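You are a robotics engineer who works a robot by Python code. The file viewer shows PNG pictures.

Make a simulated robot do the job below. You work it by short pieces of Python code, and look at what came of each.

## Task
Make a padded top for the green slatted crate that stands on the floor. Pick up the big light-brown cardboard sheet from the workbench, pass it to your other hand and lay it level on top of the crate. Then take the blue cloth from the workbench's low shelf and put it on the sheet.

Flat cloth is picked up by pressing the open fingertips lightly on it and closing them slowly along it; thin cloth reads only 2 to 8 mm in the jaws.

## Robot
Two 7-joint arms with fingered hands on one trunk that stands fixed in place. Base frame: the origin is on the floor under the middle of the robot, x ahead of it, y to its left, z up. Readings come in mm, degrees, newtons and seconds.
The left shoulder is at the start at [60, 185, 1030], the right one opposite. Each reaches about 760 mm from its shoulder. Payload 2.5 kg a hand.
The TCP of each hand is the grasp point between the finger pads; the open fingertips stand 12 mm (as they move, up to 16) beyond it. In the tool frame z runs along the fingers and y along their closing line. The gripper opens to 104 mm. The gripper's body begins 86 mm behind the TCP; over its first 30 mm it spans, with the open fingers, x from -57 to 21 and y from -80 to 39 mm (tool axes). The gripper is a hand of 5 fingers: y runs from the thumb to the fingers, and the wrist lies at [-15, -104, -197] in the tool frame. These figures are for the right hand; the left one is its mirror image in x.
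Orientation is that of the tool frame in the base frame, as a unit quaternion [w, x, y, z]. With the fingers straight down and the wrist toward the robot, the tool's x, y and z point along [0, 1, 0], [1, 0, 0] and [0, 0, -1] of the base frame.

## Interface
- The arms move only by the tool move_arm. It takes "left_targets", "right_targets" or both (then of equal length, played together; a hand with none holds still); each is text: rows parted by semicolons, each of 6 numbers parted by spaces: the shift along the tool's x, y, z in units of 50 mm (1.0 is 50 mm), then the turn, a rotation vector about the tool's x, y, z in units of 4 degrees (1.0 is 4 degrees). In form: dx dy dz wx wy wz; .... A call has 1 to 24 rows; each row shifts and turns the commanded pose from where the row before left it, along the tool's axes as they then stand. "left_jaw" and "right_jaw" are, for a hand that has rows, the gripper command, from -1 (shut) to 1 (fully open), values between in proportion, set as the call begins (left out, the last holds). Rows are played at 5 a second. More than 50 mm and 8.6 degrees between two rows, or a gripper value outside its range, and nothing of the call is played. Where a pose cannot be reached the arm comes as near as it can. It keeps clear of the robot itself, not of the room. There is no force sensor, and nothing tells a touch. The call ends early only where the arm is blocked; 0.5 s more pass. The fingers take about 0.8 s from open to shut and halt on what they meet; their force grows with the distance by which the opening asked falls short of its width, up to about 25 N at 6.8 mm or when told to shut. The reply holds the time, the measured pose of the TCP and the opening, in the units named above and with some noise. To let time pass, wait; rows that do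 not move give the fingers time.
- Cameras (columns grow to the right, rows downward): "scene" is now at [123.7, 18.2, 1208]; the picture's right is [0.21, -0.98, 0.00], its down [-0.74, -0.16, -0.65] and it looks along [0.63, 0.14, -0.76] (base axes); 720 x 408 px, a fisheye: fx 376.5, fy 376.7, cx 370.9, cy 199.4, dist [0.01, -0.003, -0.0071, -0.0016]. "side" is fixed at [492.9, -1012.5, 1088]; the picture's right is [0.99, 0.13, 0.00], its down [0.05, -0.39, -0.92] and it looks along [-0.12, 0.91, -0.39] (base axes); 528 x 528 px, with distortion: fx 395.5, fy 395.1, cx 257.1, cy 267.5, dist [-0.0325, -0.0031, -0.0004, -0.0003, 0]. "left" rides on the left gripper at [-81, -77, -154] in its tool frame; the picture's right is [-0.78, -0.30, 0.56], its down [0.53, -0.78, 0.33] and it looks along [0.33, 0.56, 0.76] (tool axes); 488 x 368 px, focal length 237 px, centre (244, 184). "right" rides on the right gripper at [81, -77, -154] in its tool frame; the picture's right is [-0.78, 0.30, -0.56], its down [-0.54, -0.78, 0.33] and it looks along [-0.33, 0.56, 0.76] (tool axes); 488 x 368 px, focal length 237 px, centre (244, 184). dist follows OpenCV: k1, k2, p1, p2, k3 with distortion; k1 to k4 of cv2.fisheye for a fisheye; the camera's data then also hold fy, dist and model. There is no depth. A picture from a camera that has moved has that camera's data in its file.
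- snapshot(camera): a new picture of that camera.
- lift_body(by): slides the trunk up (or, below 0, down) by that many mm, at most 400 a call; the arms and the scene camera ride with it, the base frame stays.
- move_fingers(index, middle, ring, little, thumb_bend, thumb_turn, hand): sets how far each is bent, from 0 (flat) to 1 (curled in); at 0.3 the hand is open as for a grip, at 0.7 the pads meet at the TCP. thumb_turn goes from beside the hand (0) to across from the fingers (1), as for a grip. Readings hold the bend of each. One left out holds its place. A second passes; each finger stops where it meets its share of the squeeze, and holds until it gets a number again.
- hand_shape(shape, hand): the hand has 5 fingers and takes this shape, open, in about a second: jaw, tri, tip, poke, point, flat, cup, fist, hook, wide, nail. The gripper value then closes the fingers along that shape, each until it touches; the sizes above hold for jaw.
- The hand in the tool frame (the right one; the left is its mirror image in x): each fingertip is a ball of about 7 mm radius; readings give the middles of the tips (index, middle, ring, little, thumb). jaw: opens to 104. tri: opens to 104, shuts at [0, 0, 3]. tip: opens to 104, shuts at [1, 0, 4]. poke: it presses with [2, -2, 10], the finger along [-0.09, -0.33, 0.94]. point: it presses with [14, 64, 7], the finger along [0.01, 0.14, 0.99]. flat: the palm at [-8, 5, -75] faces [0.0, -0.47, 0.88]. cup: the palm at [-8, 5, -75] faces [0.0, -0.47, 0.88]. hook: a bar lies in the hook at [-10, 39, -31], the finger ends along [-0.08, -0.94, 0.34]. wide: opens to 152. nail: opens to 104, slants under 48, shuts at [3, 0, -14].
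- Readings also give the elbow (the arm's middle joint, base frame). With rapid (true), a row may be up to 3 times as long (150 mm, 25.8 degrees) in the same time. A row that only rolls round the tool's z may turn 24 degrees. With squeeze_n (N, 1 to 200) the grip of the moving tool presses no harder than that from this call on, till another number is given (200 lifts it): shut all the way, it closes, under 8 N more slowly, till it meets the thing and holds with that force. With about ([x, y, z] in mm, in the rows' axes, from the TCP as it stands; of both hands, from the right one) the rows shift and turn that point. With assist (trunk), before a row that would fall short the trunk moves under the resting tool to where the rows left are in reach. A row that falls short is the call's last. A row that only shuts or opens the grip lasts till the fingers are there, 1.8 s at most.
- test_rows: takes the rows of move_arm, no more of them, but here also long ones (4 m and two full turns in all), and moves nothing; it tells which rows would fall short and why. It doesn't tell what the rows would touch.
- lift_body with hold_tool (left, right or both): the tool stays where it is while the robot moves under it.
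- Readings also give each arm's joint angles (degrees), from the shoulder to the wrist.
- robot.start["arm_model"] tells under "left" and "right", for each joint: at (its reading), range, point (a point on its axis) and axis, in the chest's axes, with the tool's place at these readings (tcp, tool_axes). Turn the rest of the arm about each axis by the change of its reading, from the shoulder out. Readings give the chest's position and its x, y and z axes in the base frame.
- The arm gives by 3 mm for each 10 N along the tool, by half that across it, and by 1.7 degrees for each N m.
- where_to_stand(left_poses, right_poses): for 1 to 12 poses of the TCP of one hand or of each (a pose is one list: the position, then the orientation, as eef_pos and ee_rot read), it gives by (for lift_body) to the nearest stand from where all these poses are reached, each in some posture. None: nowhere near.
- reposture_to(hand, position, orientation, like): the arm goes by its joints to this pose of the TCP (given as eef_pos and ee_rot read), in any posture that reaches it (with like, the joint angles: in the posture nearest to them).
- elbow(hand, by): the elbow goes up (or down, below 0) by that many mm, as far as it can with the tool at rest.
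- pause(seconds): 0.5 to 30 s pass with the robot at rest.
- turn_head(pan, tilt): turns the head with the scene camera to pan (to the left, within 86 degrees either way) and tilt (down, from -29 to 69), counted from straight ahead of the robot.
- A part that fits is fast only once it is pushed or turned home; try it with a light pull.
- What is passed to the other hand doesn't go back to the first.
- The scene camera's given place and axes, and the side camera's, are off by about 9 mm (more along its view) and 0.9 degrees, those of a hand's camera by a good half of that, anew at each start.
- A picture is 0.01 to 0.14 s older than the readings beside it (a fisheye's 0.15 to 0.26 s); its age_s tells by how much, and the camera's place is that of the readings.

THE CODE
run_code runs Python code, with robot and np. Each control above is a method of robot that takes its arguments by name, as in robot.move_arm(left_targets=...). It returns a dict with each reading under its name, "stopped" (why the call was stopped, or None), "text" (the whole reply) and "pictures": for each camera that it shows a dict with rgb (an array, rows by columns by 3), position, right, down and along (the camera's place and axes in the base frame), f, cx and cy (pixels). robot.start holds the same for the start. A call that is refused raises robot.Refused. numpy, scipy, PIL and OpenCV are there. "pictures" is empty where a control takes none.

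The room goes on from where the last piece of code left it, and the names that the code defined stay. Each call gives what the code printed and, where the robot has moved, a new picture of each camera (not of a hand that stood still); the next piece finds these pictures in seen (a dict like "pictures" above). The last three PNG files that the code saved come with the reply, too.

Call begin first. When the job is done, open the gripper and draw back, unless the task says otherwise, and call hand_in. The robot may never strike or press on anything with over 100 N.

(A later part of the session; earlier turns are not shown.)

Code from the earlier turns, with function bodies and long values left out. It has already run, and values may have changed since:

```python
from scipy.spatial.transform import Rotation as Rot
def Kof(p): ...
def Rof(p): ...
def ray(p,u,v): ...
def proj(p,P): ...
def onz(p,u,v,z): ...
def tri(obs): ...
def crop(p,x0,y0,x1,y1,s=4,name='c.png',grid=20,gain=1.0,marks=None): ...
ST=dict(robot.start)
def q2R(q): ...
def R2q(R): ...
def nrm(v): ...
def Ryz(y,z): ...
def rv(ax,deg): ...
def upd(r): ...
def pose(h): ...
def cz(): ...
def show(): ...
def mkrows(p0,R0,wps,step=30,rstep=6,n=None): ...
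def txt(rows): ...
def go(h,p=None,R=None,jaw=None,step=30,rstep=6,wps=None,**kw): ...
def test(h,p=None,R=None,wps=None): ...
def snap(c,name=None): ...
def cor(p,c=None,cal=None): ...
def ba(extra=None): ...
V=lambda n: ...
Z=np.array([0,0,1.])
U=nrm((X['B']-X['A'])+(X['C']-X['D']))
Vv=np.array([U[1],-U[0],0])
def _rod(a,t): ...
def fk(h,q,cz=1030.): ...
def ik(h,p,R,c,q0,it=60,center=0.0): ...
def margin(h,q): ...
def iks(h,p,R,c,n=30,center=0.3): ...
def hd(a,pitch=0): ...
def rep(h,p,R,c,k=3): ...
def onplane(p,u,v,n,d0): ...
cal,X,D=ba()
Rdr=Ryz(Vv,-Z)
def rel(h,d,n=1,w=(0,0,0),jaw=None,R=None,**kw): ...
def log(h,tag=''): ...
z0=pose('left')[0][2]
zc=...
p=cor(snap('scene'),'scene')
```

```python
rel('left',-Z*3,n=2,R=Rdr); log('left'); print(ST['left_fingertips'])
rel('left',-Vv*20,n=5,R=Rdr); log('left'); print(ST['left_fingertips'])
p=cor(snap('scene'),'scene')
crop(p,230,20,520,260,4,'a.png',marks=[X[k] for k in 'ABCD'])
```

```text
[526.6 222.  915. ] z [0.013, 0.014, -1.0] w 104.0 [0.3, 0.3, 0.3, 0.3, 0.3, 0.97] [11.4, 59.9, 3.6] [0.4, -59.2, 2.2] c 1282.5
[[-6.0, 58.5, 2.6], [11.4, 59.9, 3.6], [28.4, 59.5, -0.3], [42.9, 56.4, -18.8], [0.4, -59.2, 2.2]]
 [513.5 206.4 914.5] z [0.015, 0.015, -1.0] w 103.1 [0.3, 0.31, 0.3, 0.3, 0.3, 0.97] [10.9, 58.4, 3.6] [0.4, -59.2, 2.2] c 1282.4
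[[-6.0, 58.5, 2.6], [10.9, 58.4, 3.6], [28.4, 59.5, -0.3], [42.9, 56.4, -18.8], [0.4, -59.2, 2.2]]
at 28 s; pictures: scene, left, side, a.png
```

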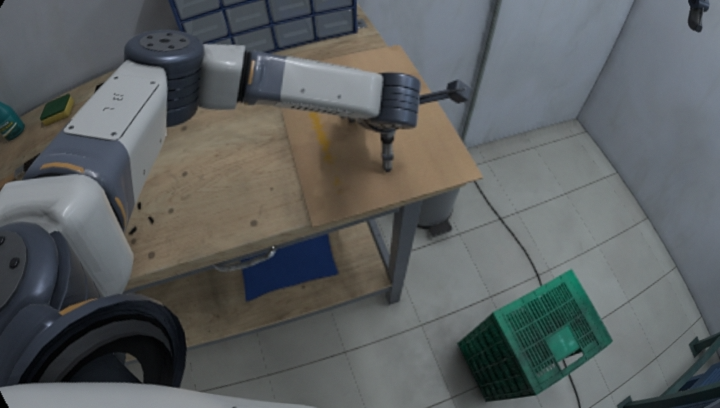

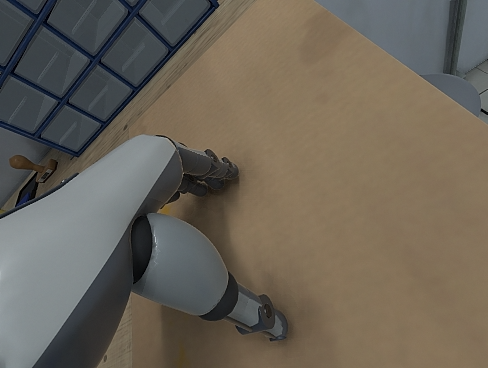

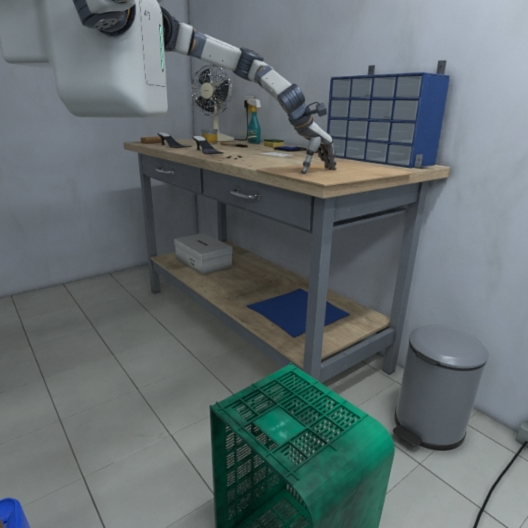

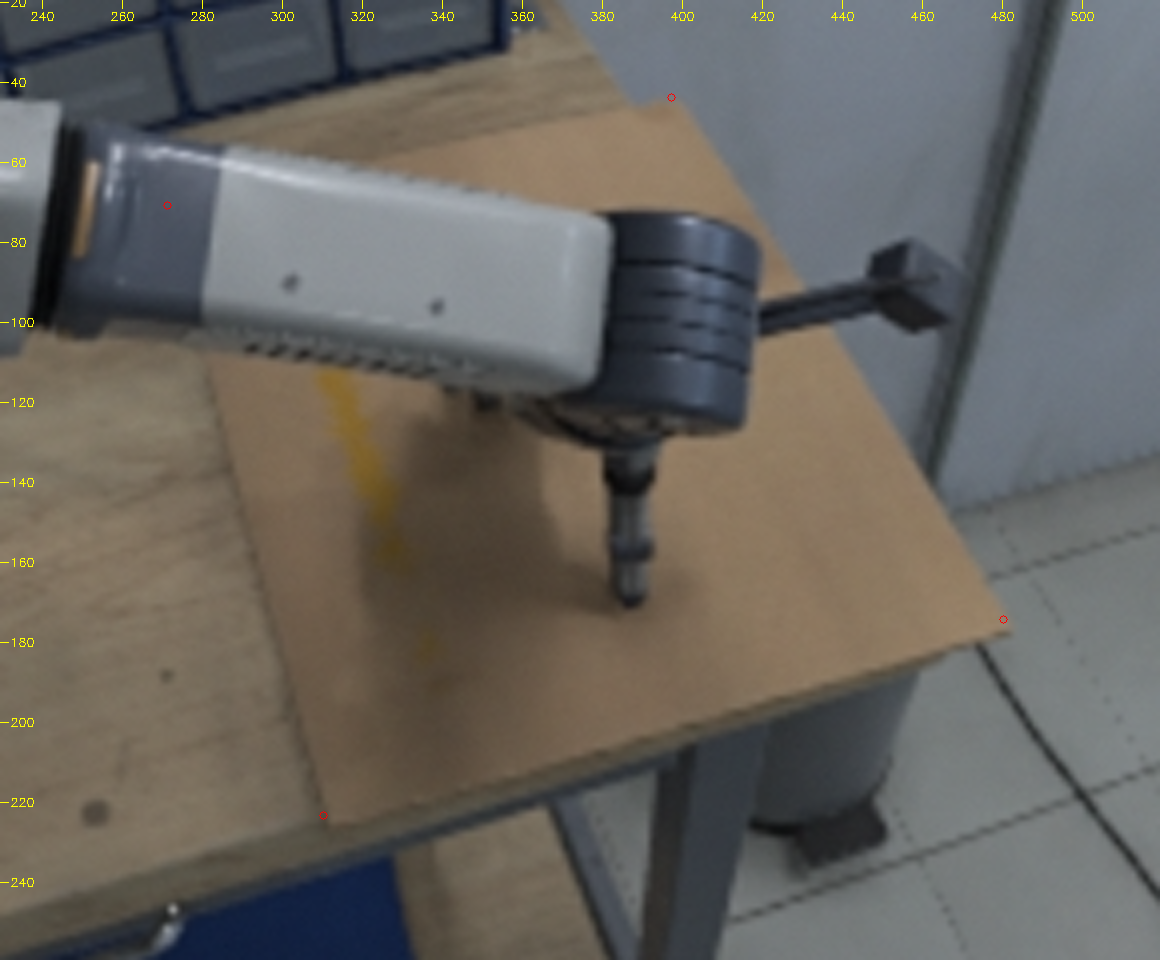

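```python
rel('left',Z*70,n=4,R=Rdr); log('left')
upd(robot.move_fingers(hand='left',thumb_turn=0.2,thumb_bend=0.1)); print(ST['left_fingertips'],ST['left_bend'])
BC=onz(V('scene3'),469.5,202.5,901); BC[2]=0
def uv(P): P=np.array(P,float); return np.stack([(P-BC)@U,(P-BC)@Vv,P[...,2]],-1)
def W(u,v,z): return BC+u*U+v*Vv+z*Z
print('BC',BC,'cabinet',uv(onz(V('scene5'),197.5,72.5,901)),uv(onz(V('scene5'),356.5,30.5,901)))
print([uv(X[k]) for k in 'ABCD'])
def tiltR(head,t):
    f=np.array([np.cos(np.radians(head)),np.sin(np.radians(head)),0]); return Ryz(f*np.cos(np.radians(t))+Z*np.sin(np.radians(t)),-Z*np.cos(np.radians(t))+f*np.sin(np.radians(t)))
tip=np.array([11.6,59.1,4.4])
for head in(43.8,35):
  for t in(15,25):
    R=tiltR(head,t); p=W(135,410,908)-R@tip
    for c in(1280,1200,1130):
        q=ik('left',p,R,c,ST['left_joint angles']); print(head,t,c,p,None if q is None else q.round(),'thumb z',(p+R@np.array(ST['left_fingertips'][4]))[2].round())
```

```text
[510.8 207.4 981.6] z [0.001, 0.002, -1.0] w 103.7 [0.3, 0.3, 0.3, 0.3, 0.3, 0.97] [11.3, 59.1, 4.2] [0.3, -59.9, 2.3] c 1282.5
[[-6.0, 58.5, 2.6], [11.3, 59.1, 4.2], [28.4, 59.5, -0.3], [42.9, 56.4, -18.8], [-46.0, -76.0, -14.1]] [0.3, 0.3, 0.3, 0.3, 0.06, 0.68]
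BC [517.4  36.2   0. ] cabinet [447.7 472.7 901. ] [ 51.1 483.  901. ]
[array([-24.7,  -1.4, 905. ]), array([274.3,  -1.5, 905.1]), array([274.2, 394.9, 905. ]), array([-22. , 394.3, 905.2])]
43.8 15 1280 [686.1 368.7 897. ] None thumb z 891.0
43.8 15 1200 [686.1 368.7 897. ] None thumb z 891.0
43.8 15 1130 [686.1 368.7 897. ] [ 84.  27. -96.  34.  45. -54.  72.] thumb z 891.0
43.8 25 1280 [688.2 370.6 887. ] None thumb z 868.0
43.8 25 1200 [688.2 370.6 887. ] [  73.   20. -102.   26.   27.  -44.   94.] thumb z 868.0
43.8 25 1130 [688.2 370.6 887. ] [  81.   30. -101.   44.   29.  -55.   90.] thumb z 868.0
35 15 1280 [679.1 374.4 897. ] None thumb z 891.0
35 15 1200 [679.1 374.4 897. ] [ 77.  29. -99.  34.  44. -40.  72.] thumb z 891.0
35 15 1130 [679.1 374.4 897. ] [ 85.  35. -97.  46.  46. -49.  68.] thumb z 891.0
35 25 1280 [681.4 376.  887. ] None thumb z 868.0
35 25 1200 [681.4 376.  887. ] [  74.   31. -103.   41.   22.  -40.   96.] thumb z 868.0
35 25 1130 [681.4 376.  887. ] [  82.   38. -101.   54.   27.  -48.   88.] thumb z 868.0
at 30 s; pictures: scene, left, side
```

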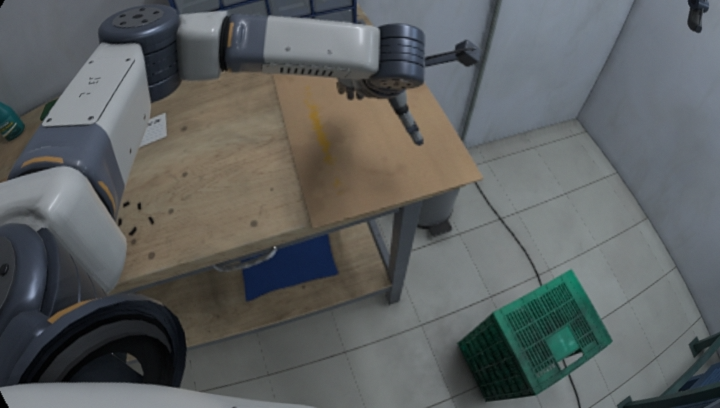

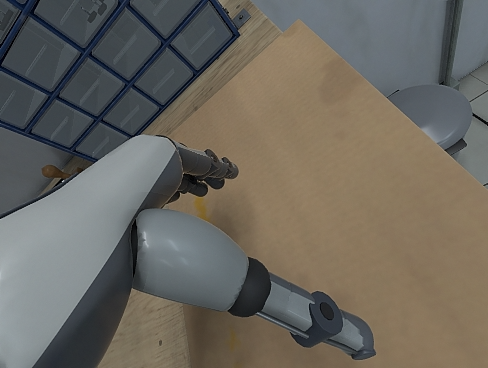

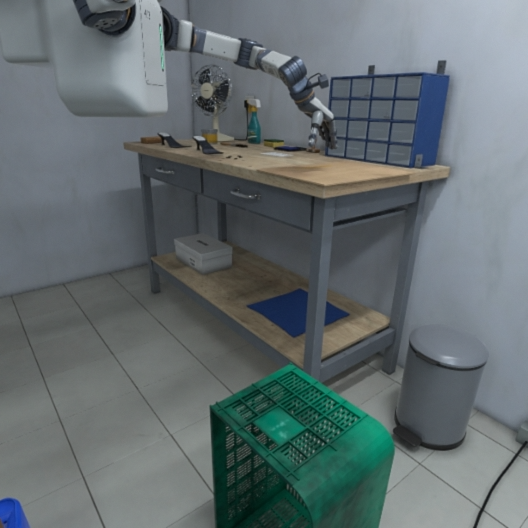

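```python
upd(robot.move_fingers(hand='left',thumb_turn=0.1,thumb_bend=0.1,index=0.36,middle=0.36,ring=0.36,little=0.36)); print(ST['left_fingertips'],ST['left_bend'])
upd(robot.pause(seconds=1.5)); print(ST['left_fingertips'],ST['left_bend'])
```

```text
[[-6.0, 58.5, 2.6], [10.6, 50.9, 4.1], [26.1, 52.1, 0.2], [42.7, 52.3, -15.5], [-91.2, -57.9, -45.2]] [0.3, 0.36, 0.36, 0.36, 0.26, 0.31]
[[-6.0, 58.5, 2.6], [10.6, 50.9, 4.1], [26.1, 52.1, 0.2], [44.8, 50.8, -16.5], [-105.5, -47.0, -73.2]] [0.3, 0.36, 0.36, 0.36, 0.17, 0.09]
at 33 s; pictures: scene, left, side
```

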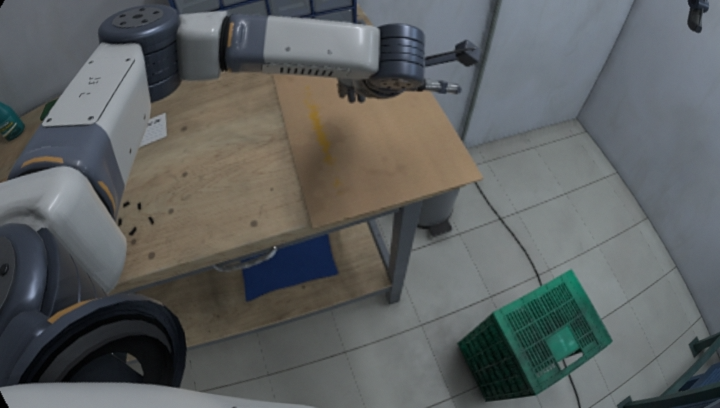

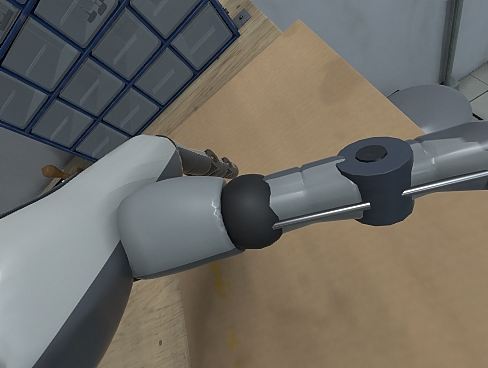

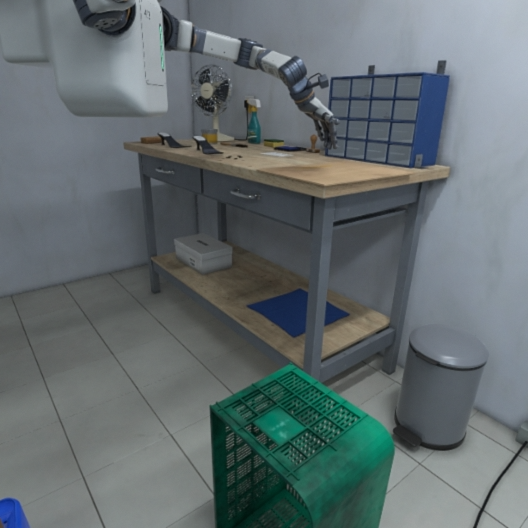

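```python
upd(robot.move_fingers(hand='left',index=0.36)); print(ST['left_fingertips'],ST['left_bend'])
upd(robot.lift_body(by=-130,hold_tool='left')); show()
Rh=tiltR(43.8,22); tip=np.array(ST['left_fingertips'][1])
wp=[(W(125,300,985)-Rh@tip,Rh),(W(125,412,945)-Rh@tip,Rh)]
t=test('left',wps=wp+[(W(125,412,906)-Rh@tip,Rh),(W(125,320,906)-Rh@tip,Rh)]); print(t)
if 'every row' in t:
    go('left',wps=wp); show()
def tips(h):
    p,R=pose(h); return p+np.array(ST[h+'_fingertips'])@R.T
print(uv(tips('left')))
```

```text
[[-6.0, 58.5, 2.6], [10.6, 50.9, 4.1], [26.1, 52.1, 0.2], [44.8, 50.8, -16.5], [-104.9, -48.5, -73.9]] [0.3, 0.36, 0.36, 0.36, 0.15, 0.09]
left [510.4 206.  981.3] y [0.73, 0.69, 0.0] z [0.0, 0.0, -1.0] w 149.8 q [95.9, 42.9, -91.7, 100.9, 58.0, -98.1, 98.3] elb [269.3, 351.8, 1174.0]
right [ 540.9 -110.8 1180.5] y [0.94, 0.34, 0.0] z [0.0, 0.0, -1.0] w 103.7 q [109.1, 31.0, -70.4, 73.0, -97.3, 88.6, -157.1] elb [287.7, -308.9, 1234.2]
chest [0.1, 1.3, 1149.9] t 36.3 stopped None
every row is in reach
left fingertips at the last pose, as now bent (base frame): [[679.0, 341.0, 909.0], [662.0, 349.0, 905.0], [651.0, 360.0, 909.0], [635.0, 367.0, 924.0], [655.0, 180.0, 941.0]]
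left [701.  369.5 928.5] y [0.67, 0.64, 0.38] z [0.27, 0.26, -0.93] w 150.3 q [83.6, 24.5, -99.0, 32.7, 37.3, -51.8, 79.5] elb [311.1, 278.3, 1122.4]
right [ 540.3 -110.6 1178.9] y [0.94, 0.34, 0.0] z [0.0, 0.0, -1.0] w 103.7 q [108.7, 31.4, -70.5, 73.7, -97.5, 88.2, -156.8] elb [283.0, -310.0, 1235.5]
chest [0.5, 0.6, 1152.6] t 38.7 stopped None
[[107.7 418.3 948.2]
 [124.3 411.8 943.9]
 [139.8 411.4 948. ]
 [157.1 404.2 962.2]
 [  8.6 289.7 979.9]]
at 39 s; pictures: scene, right, left, side
```

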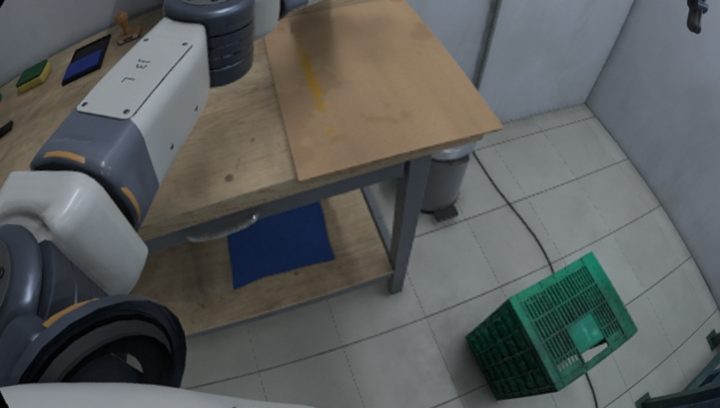

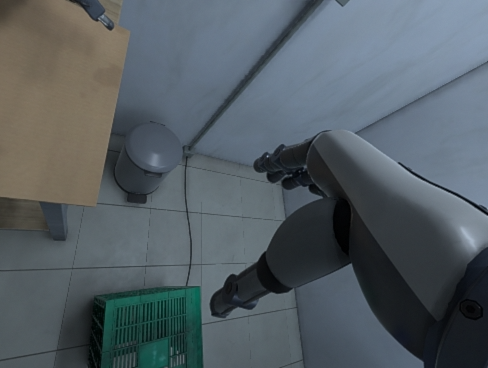

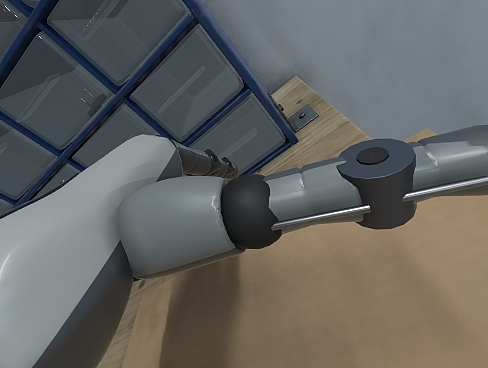

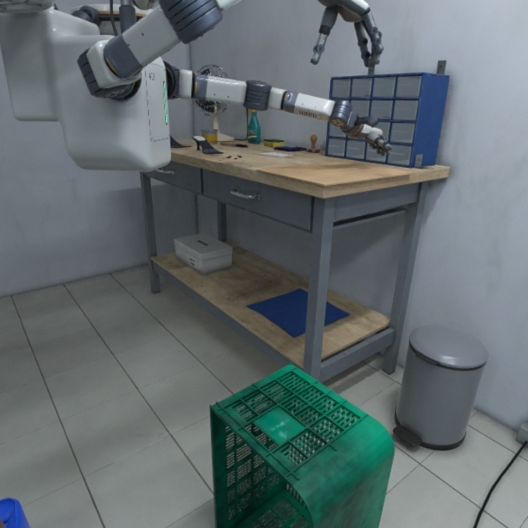

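```python
upd(robot.turn_head(pan=20,tilt=45))
rel('left',-Z*31,n=4,R=Rh); log('left'); print(uv(tips('left'))[1])
for i in range(4):
    rel('left',-Z*1.7,R=Rh); log('left'); print(uv(tips('left'))[1])
p=cor(snap('scene'),'scene'); crop(p,230,20,520,280,4,'a.png',marks=[X[k] for k in 'ABCD'])
```

```text
[700.8 371.6 898.5] z [0.273, 0.261, -0.926] w 150.5 [0.3, 0.36, 0.36, 0.36, 0.1, 0.09] [10.6, 50.9, 4.1] [-105.0, -48.7, -75.4] c 1152.6
[126.  413.1 913.9]
 [701.1 370.7 894.6] z [0.273, 0.261, -0.926] w 150.5 [0.3, 0.36, 0.36, 0.36, 0.1, 0.09] [10.6, 50.9, 4.1] [-105.0, -48.7, -75.4] c 1152.6
[125.1 412.7 910. ]
 [701.8 370.5 894.8] z [0.273, 0.261, -0.926] w 150.5 [0.3, 0.36, 0.36, 0.36, 0.1, 0.09] [10.6, 50.9, 4.1] [-105.0, -48.7, -75.4] c 1152.6
[124.5 413.  910.2]
 [702.2 369.4 891.3] z [0.273, 0.261, -0.926] w 150.3 [0.3, 0.36, 0.36, 0.36, 0.1, 0.09] [10.6, 50.9, 4.1] [-105.0, -48.7, -75.4] c 1152.6
[123.4 412.6 906.7]
 [701.6 371.6 891. ] z [0.273, 0.261, -0.926] w 150.3 [0.3, 0.36, 0.36, 0.36, 0.1, 0.09] [10.6, 50.9, 4.1] [-105.0, -48.7, -75.4] c 1152.6
[125.4 413.7 906.4]
at 43 s; pictures: scene, left, side, a.png
```

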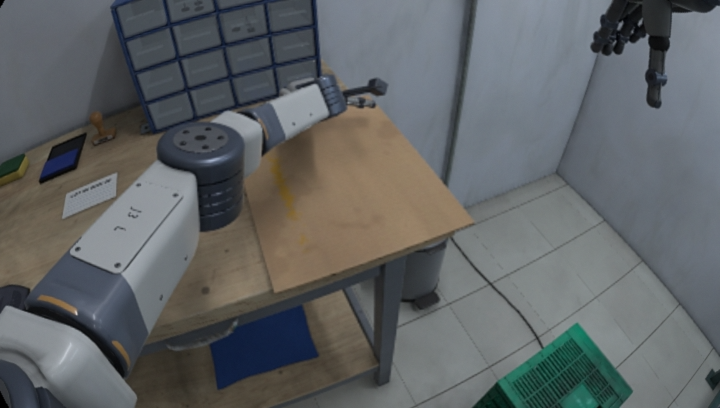

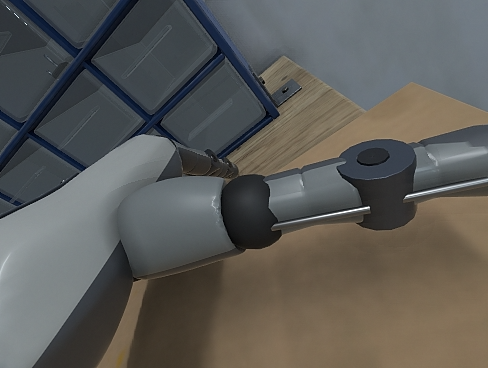

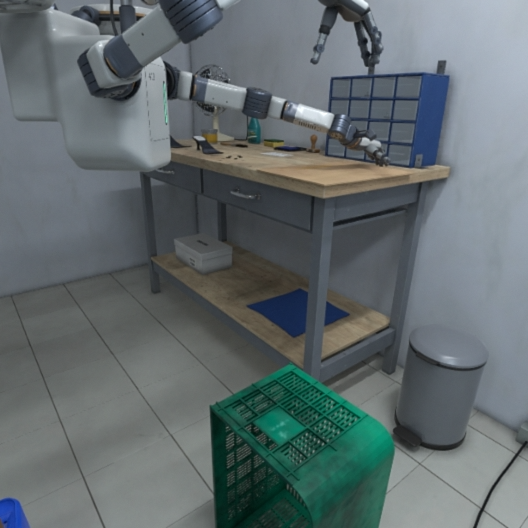

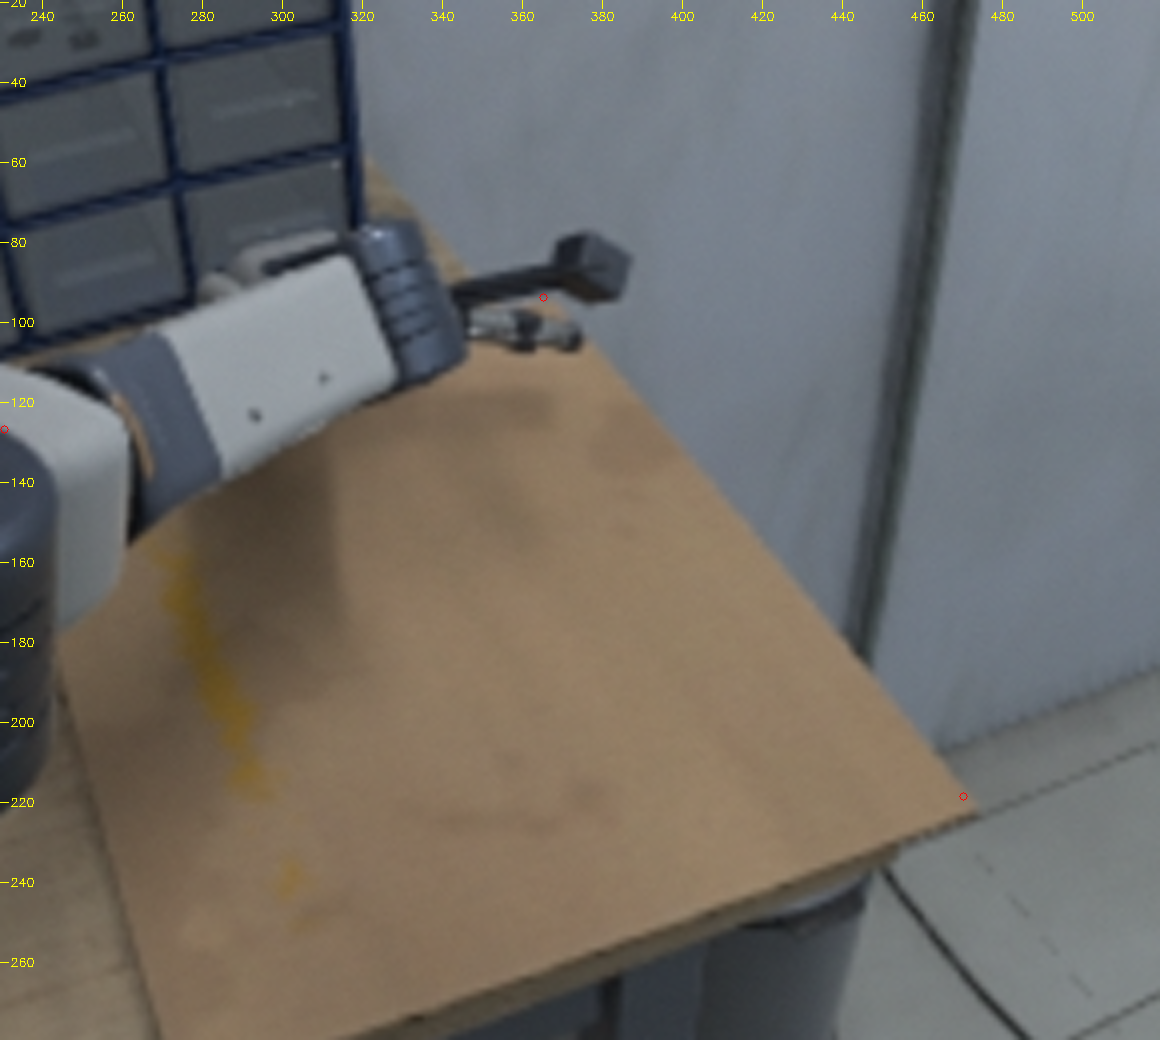

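```python
rel('left',-Z*1.3,R=Rh); log('left'); print(uv(tips('left'))[1])
rel('left',-Vv*45,n=10,R=Rh); log('left'); print(uv(tips('left'))[1])
p=cor(snap('scene'),'scene'); crop(p,230,60,520,340,4,'a.png',marks=[X[k]-32*Vv for k in 'ABCD'])
```

```text
[701.8 371.6 890.6] z [0.273, 0.261, -0.926] w 150.3 [0.3, 0.36, 0.36, 0.36, 0.1, 0.09] [10.6, 50.9, 4.1] [-105.0, -48.7, -75.4] c 1152.6
[125.4 413.8 906. ]
 [668.5 338.7 891. ] z [0.277, 0.266, -0.923] w 149.2 [0.3, 0.37, 0.36, 0.36, 0.15, 0.09] [10.6, 50.4, 3.2] [-105.0, -47.6, -74.1] c 1152.6
[124.6 366.1 907.4]
at 46 s; pictures: scene, left, side, a.png
```

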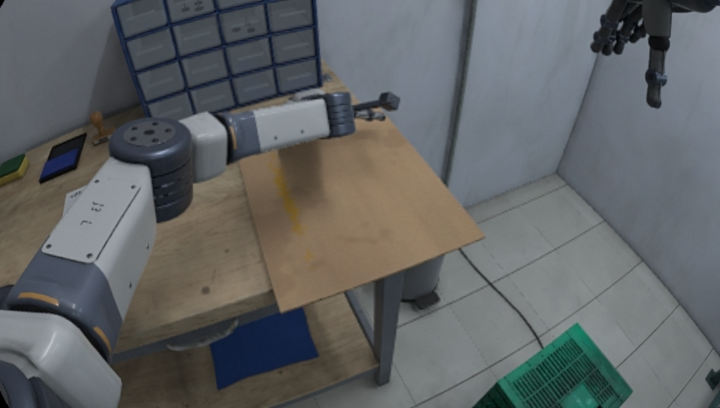

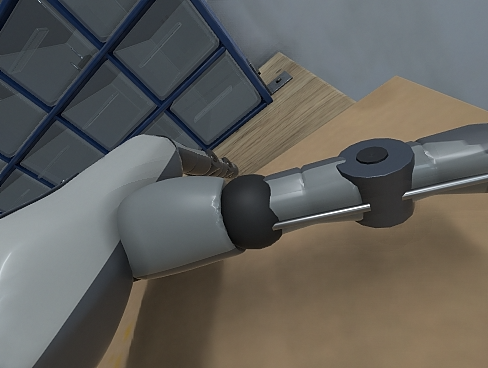

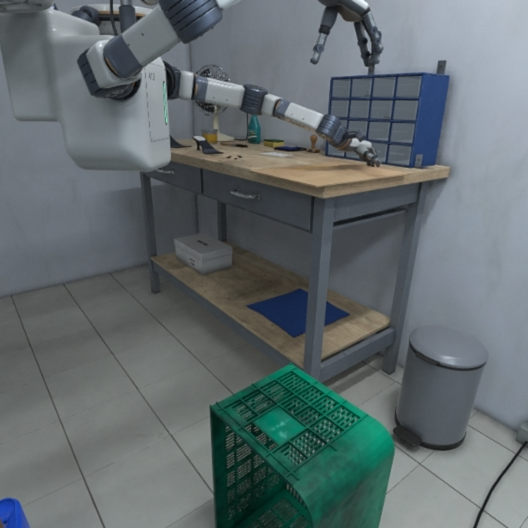

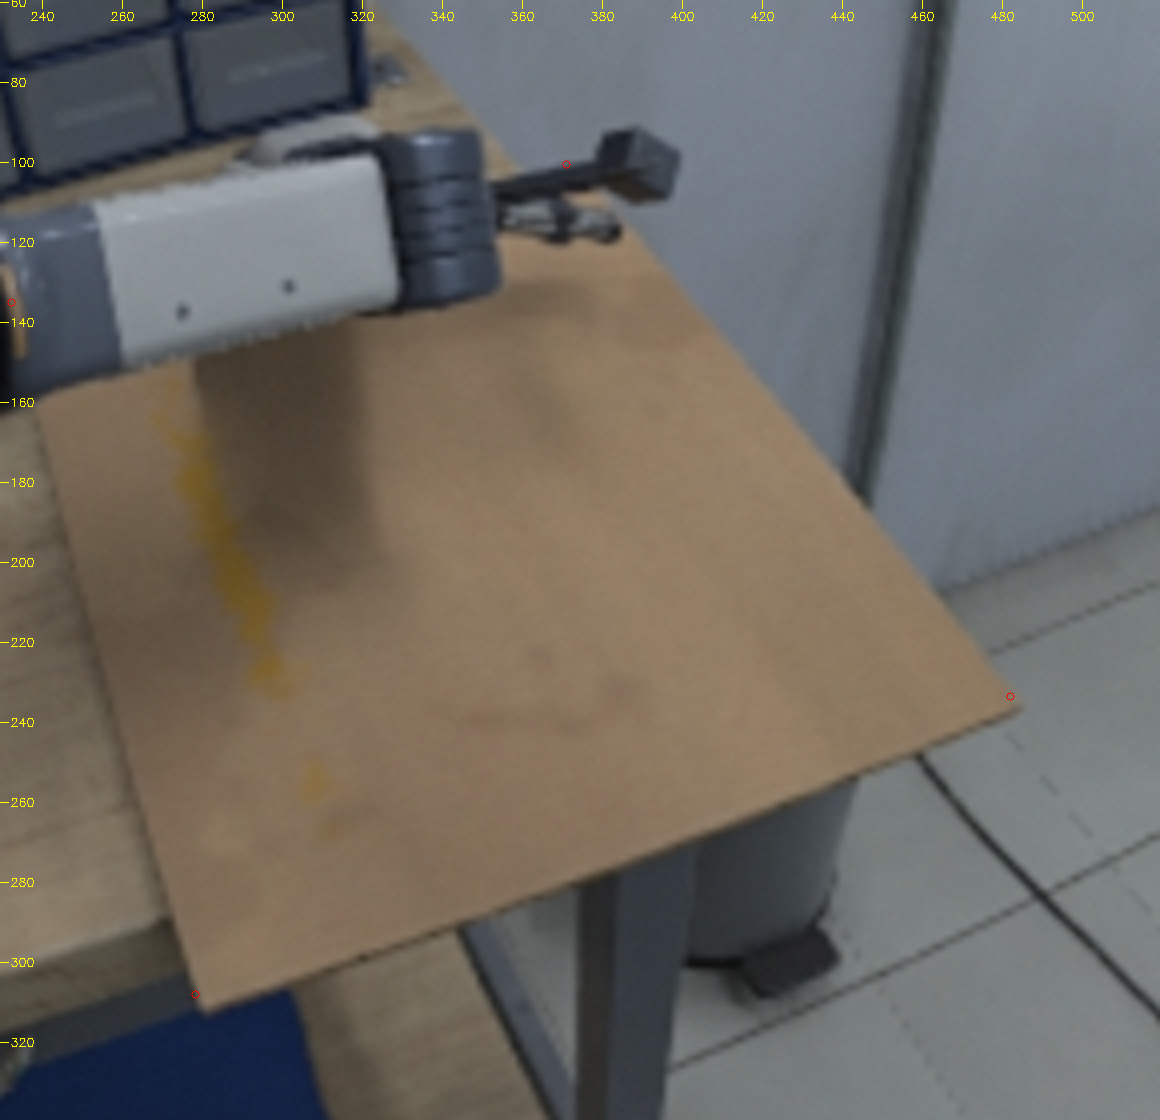

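```python
rel('left',-Vv*40,n=10,R=Rh); log('left'); print(uv(tips('left'))[1])
rel('left',Vv*6+Z*6,n=2,R=Rh)
rel('left',Z*80,n=4,R=Rh)
upd(robot.hand_shape(shape='jaw',hand='left'))
upd(robot.lift_body(by=200)); show()
upd(robot.turn_head(pan=15,tilt=60))
p=cor(snap('scene','scene6'),'scene'); crop(p,230,0,560,290,4,'a.png',marks=[X[k]-78*Vv for k in 'ABCD'])
```

```text
[640.1 311.3 891.5] z [0.274, 0.263, -0.925] w 149.9 [0.3, 0.35, 0.36, 0.36, 0.12, 0.09] [13.1, 53.2, 4.4] [-104.6, -49.2, -73.8] c 1147.3
[127.  329.7 907.6]
left [ 644.2  315.7 1174.6] y [0.67, 0.64, 0.38] z [0.27, 0.26, -0.93] w 97.6 q [92.0, 37.8, -100.4, 72.1, 34.2, -75.2, 90.9] elb [284.8, 335.8, 1354.9]
right [ 539.9 -110.8 1378.8] y [0.94, 0.34, 0.0] z [0.0, 0.0, -1.0] w 103.7 q [108.8, 31.2, -70.2, 73.3, -97.5, 88.6, -156.9] elb [285.4, -309.2, 1437.0]
chest [-1.3, -0.0, 1350.1] t 54.5 stopped None
at 56 s; pictures: scene, right, left, side, a.png
```

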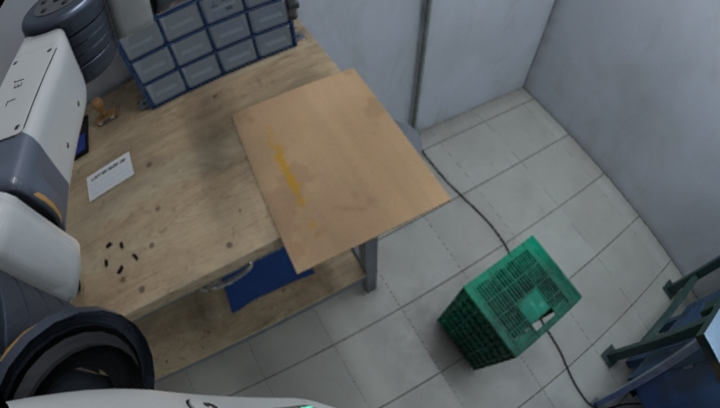

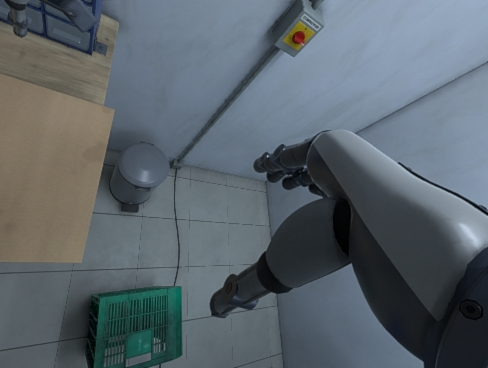

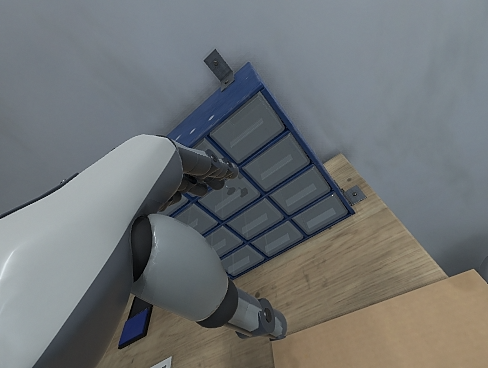

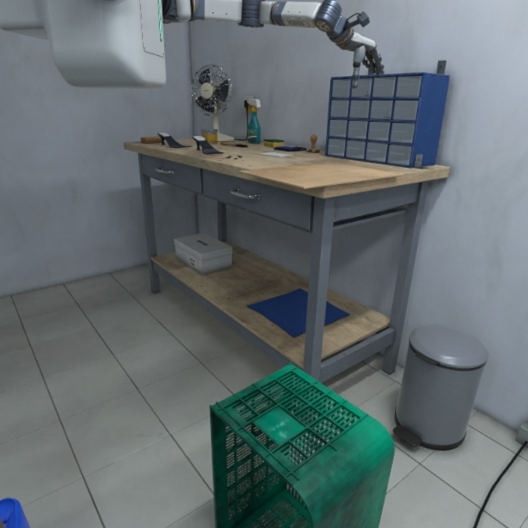

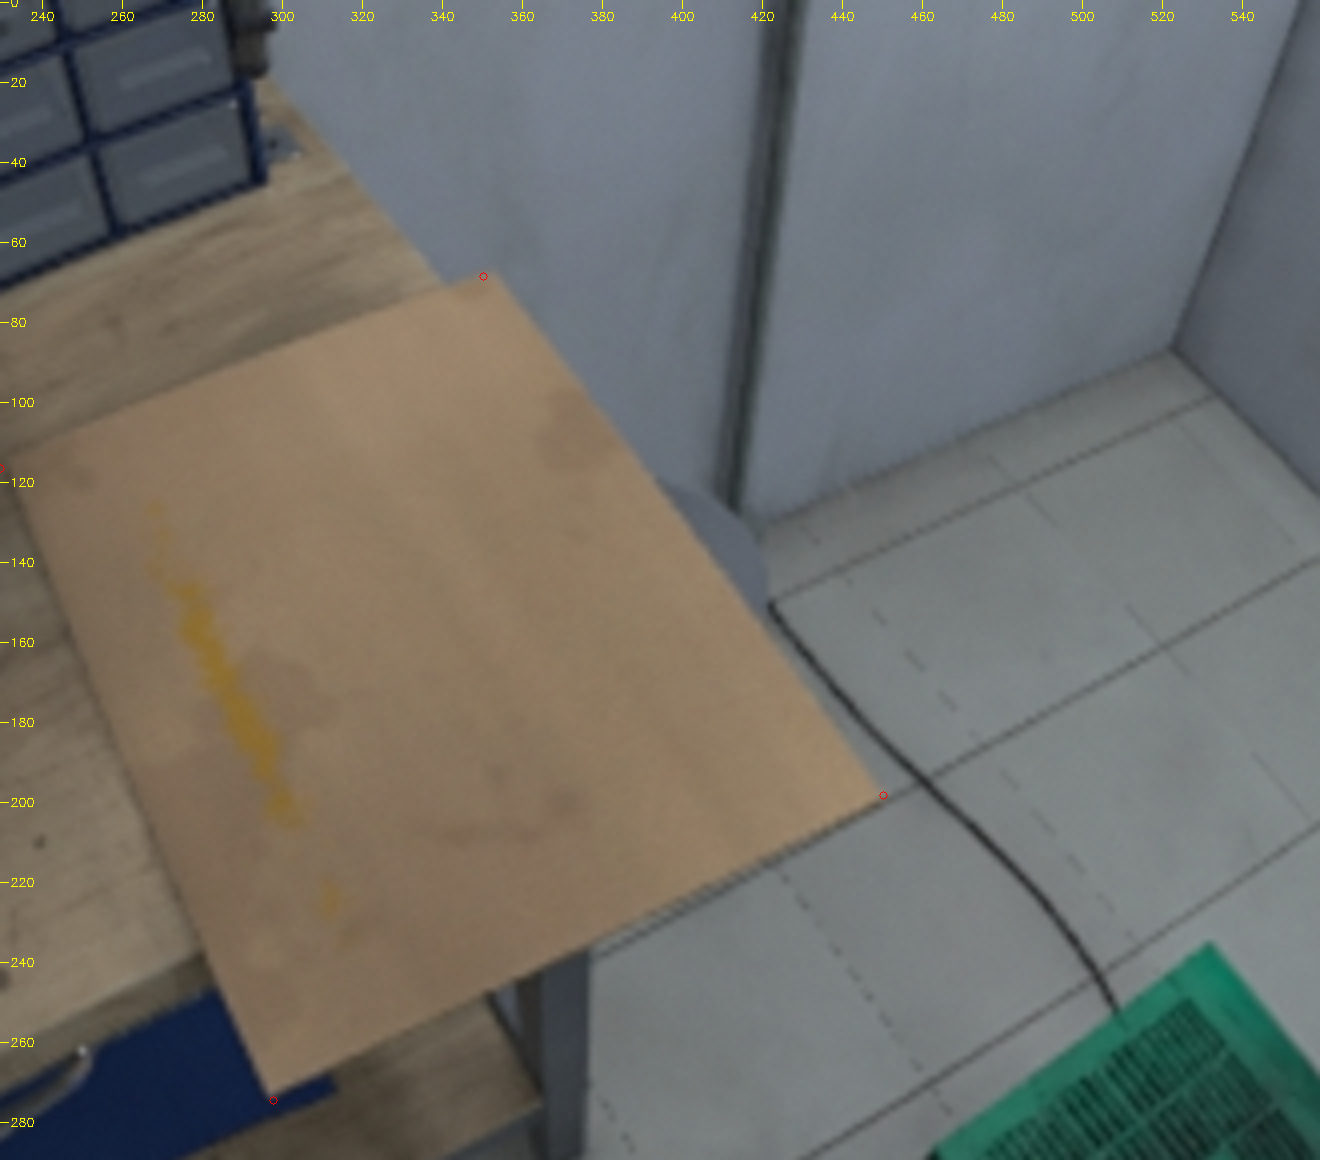

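```python
p=V('scene6'); SH={k:onz(p,*q,905) for k,q in dict(A=(450,200),B=(297.3,272.5),C=(231,114),D=(352.5,67)).items()}
print({k:uv(SH[k]).round(1).tolist() for k in SH})
GL=W(200,-36,902.5); RL=hd(26,0)
for c in(1350,1430):
    print('grasp');rep('left',GL,RL,c,2); print('pre');rep('left',GL-78*Vv,RL,c,2); print('hi');rep('left',GL-78*Vv+110*Z,RL,c,2)
print('turn');s=rep('left',[450,150,1100],hd(5,0),1430,4)
```

```text
{'A': [-22.1, -81.5, 905.0], 'B': [273.6, -75.5, 905.0], 'C': [269.2, 322.7, 905.0], 'D': [-29.1, 319.4, 905.0]}
grasp
    left 1350 [-18, 9, -38, 95, -59, -63, -93] m32 elb [  -6.  216. 1089.] wr [ 182.   56. 1007.]
    left 1350 [11, 26, -79, 95, -35, -87, -70] m28 elb [ 112.  287. 1105.] wr [ 182.   56. 1007.]
pre
    left 1350 [-25, 2, -44, 93, 108, 66, 93] m25 elb [ -40.  181. 1098.] wr [ 126.    2. 1007.]
    left 1350 [-2, 16, -74, 93, -49, -90, -74] m25 elb [  57.  241. 1085.] wr [ 126.    2. 1007.]
hi
    left 1350 [-26, 6, -51, 119, 113, 82, 74] m25 elb [ -46.  197. 1101.] wr [ 126.    2. 1117.]
    left 1350 [-27, 5, -50, 119, -68, -80, -107] m25 elb [ -53.  191. 1104.] wr [ 126.    2. 1117.]
grasp
    left 1430 [12, 17, -84, 69, -37, -76, -56] m39 elb [ 119.  247. 1173.] wr [ 182.   56. 1007.]
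    left 1430 [-13, 2, -34, 69, 107, 51, 104] m25 elb [  16.  182. 1163.] wr [ 182.   56. 1007.]
pre
    left 1430 [-6, 6, -63, 66, -60, -73, -63] m29 elb [  39.  194. 1160.] wr [ 126.    2. 1007.]
    left 1430 [-16, -1, -45, 66, 104, 62, 112] m22 elb [   1.  166. 1166.] wr [ 126.    2. 1007.]
hi
    left 1430 [-27, 2, -43, 101, 108, 68, 86] m25 elb [ -52.  181. 1183.] wr [ 126.    2. 1117.]
    left 1430 [-3, 17, -72, 101, -50, -93, -79] m22 elb [  50.  247. 1167.] wr [ 126.    2. 1117.]
turn
    left 1430 [4, 33, -47, 118, -21, -69, -115] m26 elb [  92.  321. 1198.] wr [ 255.  118. 1204.]
    left 1430 [44, 45, -93, 118, -12, -78, -81] m26 elb [ 201.  361. 1281.] wr [ 255.  118. 1204.]
    left 1430 [-13, 10, -22, 118, 156, 57, 35] m8 elb [  19.  223. 1165.] wr [ 255.  118. 1204.]
    left 1430 [3, 32, -45, 118, 159, 68, 64] m5 elb [  87.  317. 1195.] wr [ 255.  118. 1204.]
at 56 s; pictures: none, as the robot has not moved
```

```python
go('left',[520,210,1150]); upd(robot.lift_body(by=80))
r=upd(robot.reposture_to(hand='left',position=[470,150,1100],orientation=R2q(hd(10,0)),like=[35,40,-85,112,-12,-72,-90])); show()
```

```text
left [ 469.5  151.4 1099.3] y [-0.0, 0.0, -1.0] z [0.98, 0.17, -0.0] w 97.6 q [35.8, 39.6, -80.3, 113.2, -11.6, -80.2, -88.0] elb [191.8, 339.6, 1252.1]
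right [ 540.6 -109.5 1461. ] y [0.94, 0.34, 0.0] z [0.0, 0.0, -1.0] w 103.7 q [109.0, 31.1, -70.3, 73.2, -97.4, 88.6, -157.0] elb [286.7, -309.4, 1514.0]
chest [0.3, -0.3, 1429.4] t 65.2 stopped None
at 65 s; pictures: scene, right, left, side
```

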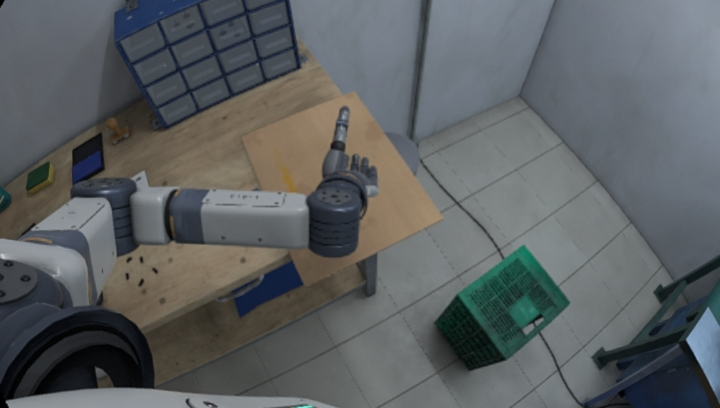

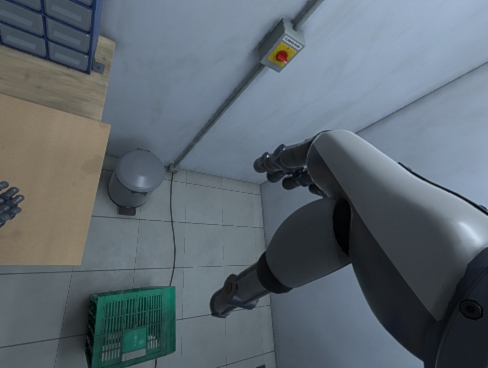

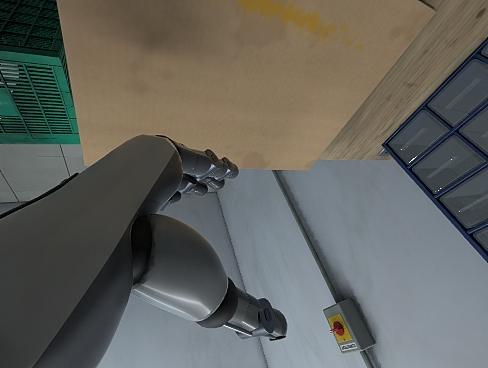

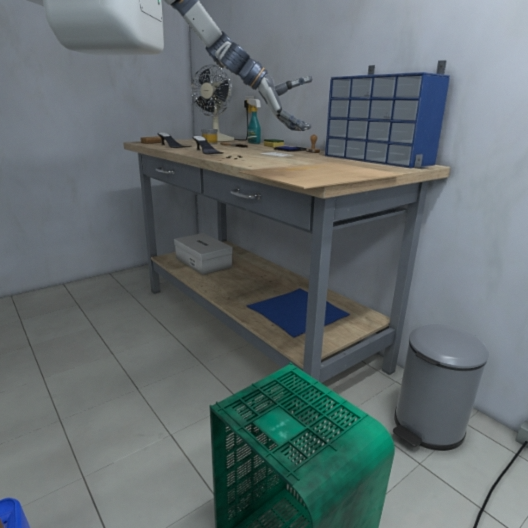

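```python
print(ST['left_fingertips'],ST['left_bend'])
PRE=GL-82*Vv
wp=[(PRE+115*Z,hd(20,0)),(PRE,RL)]
t=test('left',wps=wp+[(GL,RL)]); print(t)
if 'every row' in t:
    go('left',wps=wp,jaw=1,step=25); show(); print(ST['left_fingertips'],ST['left_bend']); print(uv(tips('left')))
```

```text
[[-6.0, 58.5, 2.6], [11.6, 59.3, 4.2], [27.3, 59.8, -0.7], [42.8, 56.8, -18.2], [-0.3, -59.2, 2.1]] [0.3, 0.3, 0.3, 0.32, 0.35, 0.97]
every row is in reach
left fingertips at the last pose, as now bent (base frame): [[354.0, 161.0, 845.0], [362.0, 146.0, 844.0], [366.0, 130.0, 843.0], [357.0, 108.0, 847.0], [355.0, 155.0, 962.0]]
left [294.3  96.6 902.9] y [0.0, 0.0, -1.0] z [0.9, 0.44, 0.0] w 97.6 q [9.0, 8.7, -90.7, 66.1, -38.1, -85.4, -52.4] elb [101.0, 204.7, 1164.9]
right [ 540.7 -109.4 1461.1] y [0.94, 0.34, 0.0] z [0.0, 0.0, -1.0] w 103.7 q [109.0, 31.1, -70.3, 73.1, -97.4, 88.6, -157.0] elb [286.7, -309.4, 1514.0]
chest [0.3, -0.3, 1429.4] t 70.4 stopped None
[[-6.0, 58.5, 2.6], [11.6, 59.3, 4.2], [27.3, 59.8, -0.7], [42.8, 56.8, -18.2], [-0.3, -59.2, 2.1]] [0.3, 0.3, 0.3, 0.32, 0.35, 0.97]
[[ 202.8 -114.9  844.4]
 [ 185.6 -118.8  843.6]
 [ 172.1 -128.3  843.1]
 [ 162.8 -149.7  846. ]
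 [ 197.6 -117.5  962.1]]
at 70 s; pictures: scene, left, side
```

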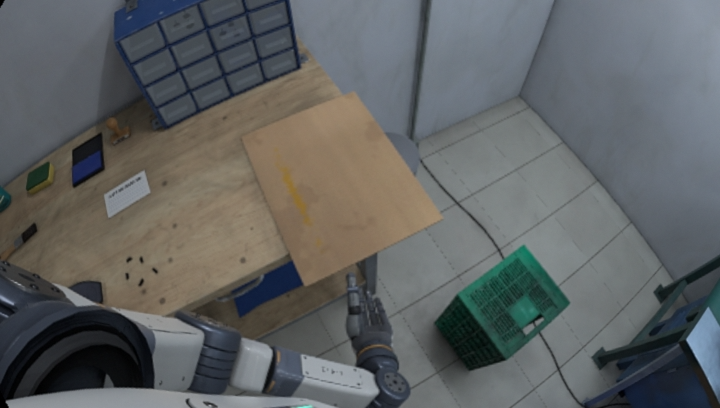

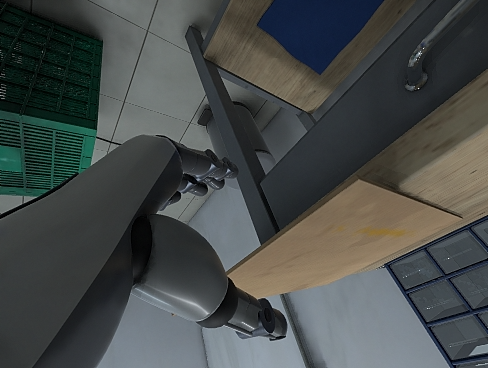

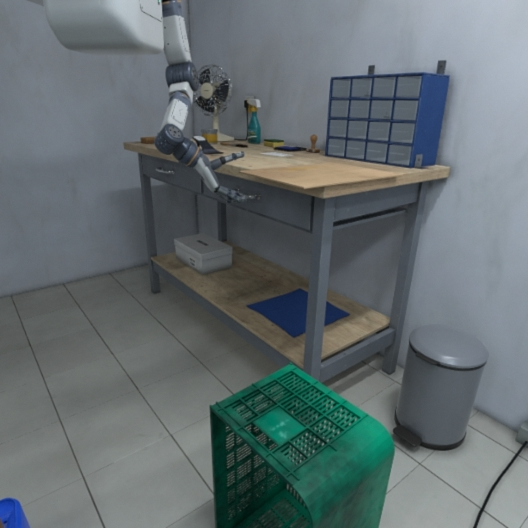

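```python
go('left',GL,RL,step=12)
rel('left',[0,0,0],n=4,jaw=-0.5); log('left'); print(ST['left_fingertips']); print(uv(tips('left')))
p=snap('left'); crop(p,120,100,420,340,4,'a.png',gain=1.3)
p=snap('side'); crop(p,190,130,390,230,6,'b.png',gain=1.2)
```

```text
[352.3 154.9 903.5] z [0.897, 0.441, -0.002] w 26.4 [0.6, 0.6, 0.6, 0.6, 0.6, 1.0] [11.5, 19.9, 4.8] [0.0, -21.1, 2.6] c 1429.2
[[-6.8, 19.7, 3.6], [11.5, 19.9, 4.8], [27.0, 20.3, -0.3], [42.7, 22.6, -11.7], [0.0, -21.1, 2.6]]
[[205.3 -31.7 883.8]
 [187.5 -36.1 883.6]
 [174.2 -45.6 883.3]
 [162.7 -61.3 881. ]
 [199.2 -34.6 924.6]]
at 76 s; pictures: scene, left, side, a.png, b.png
```

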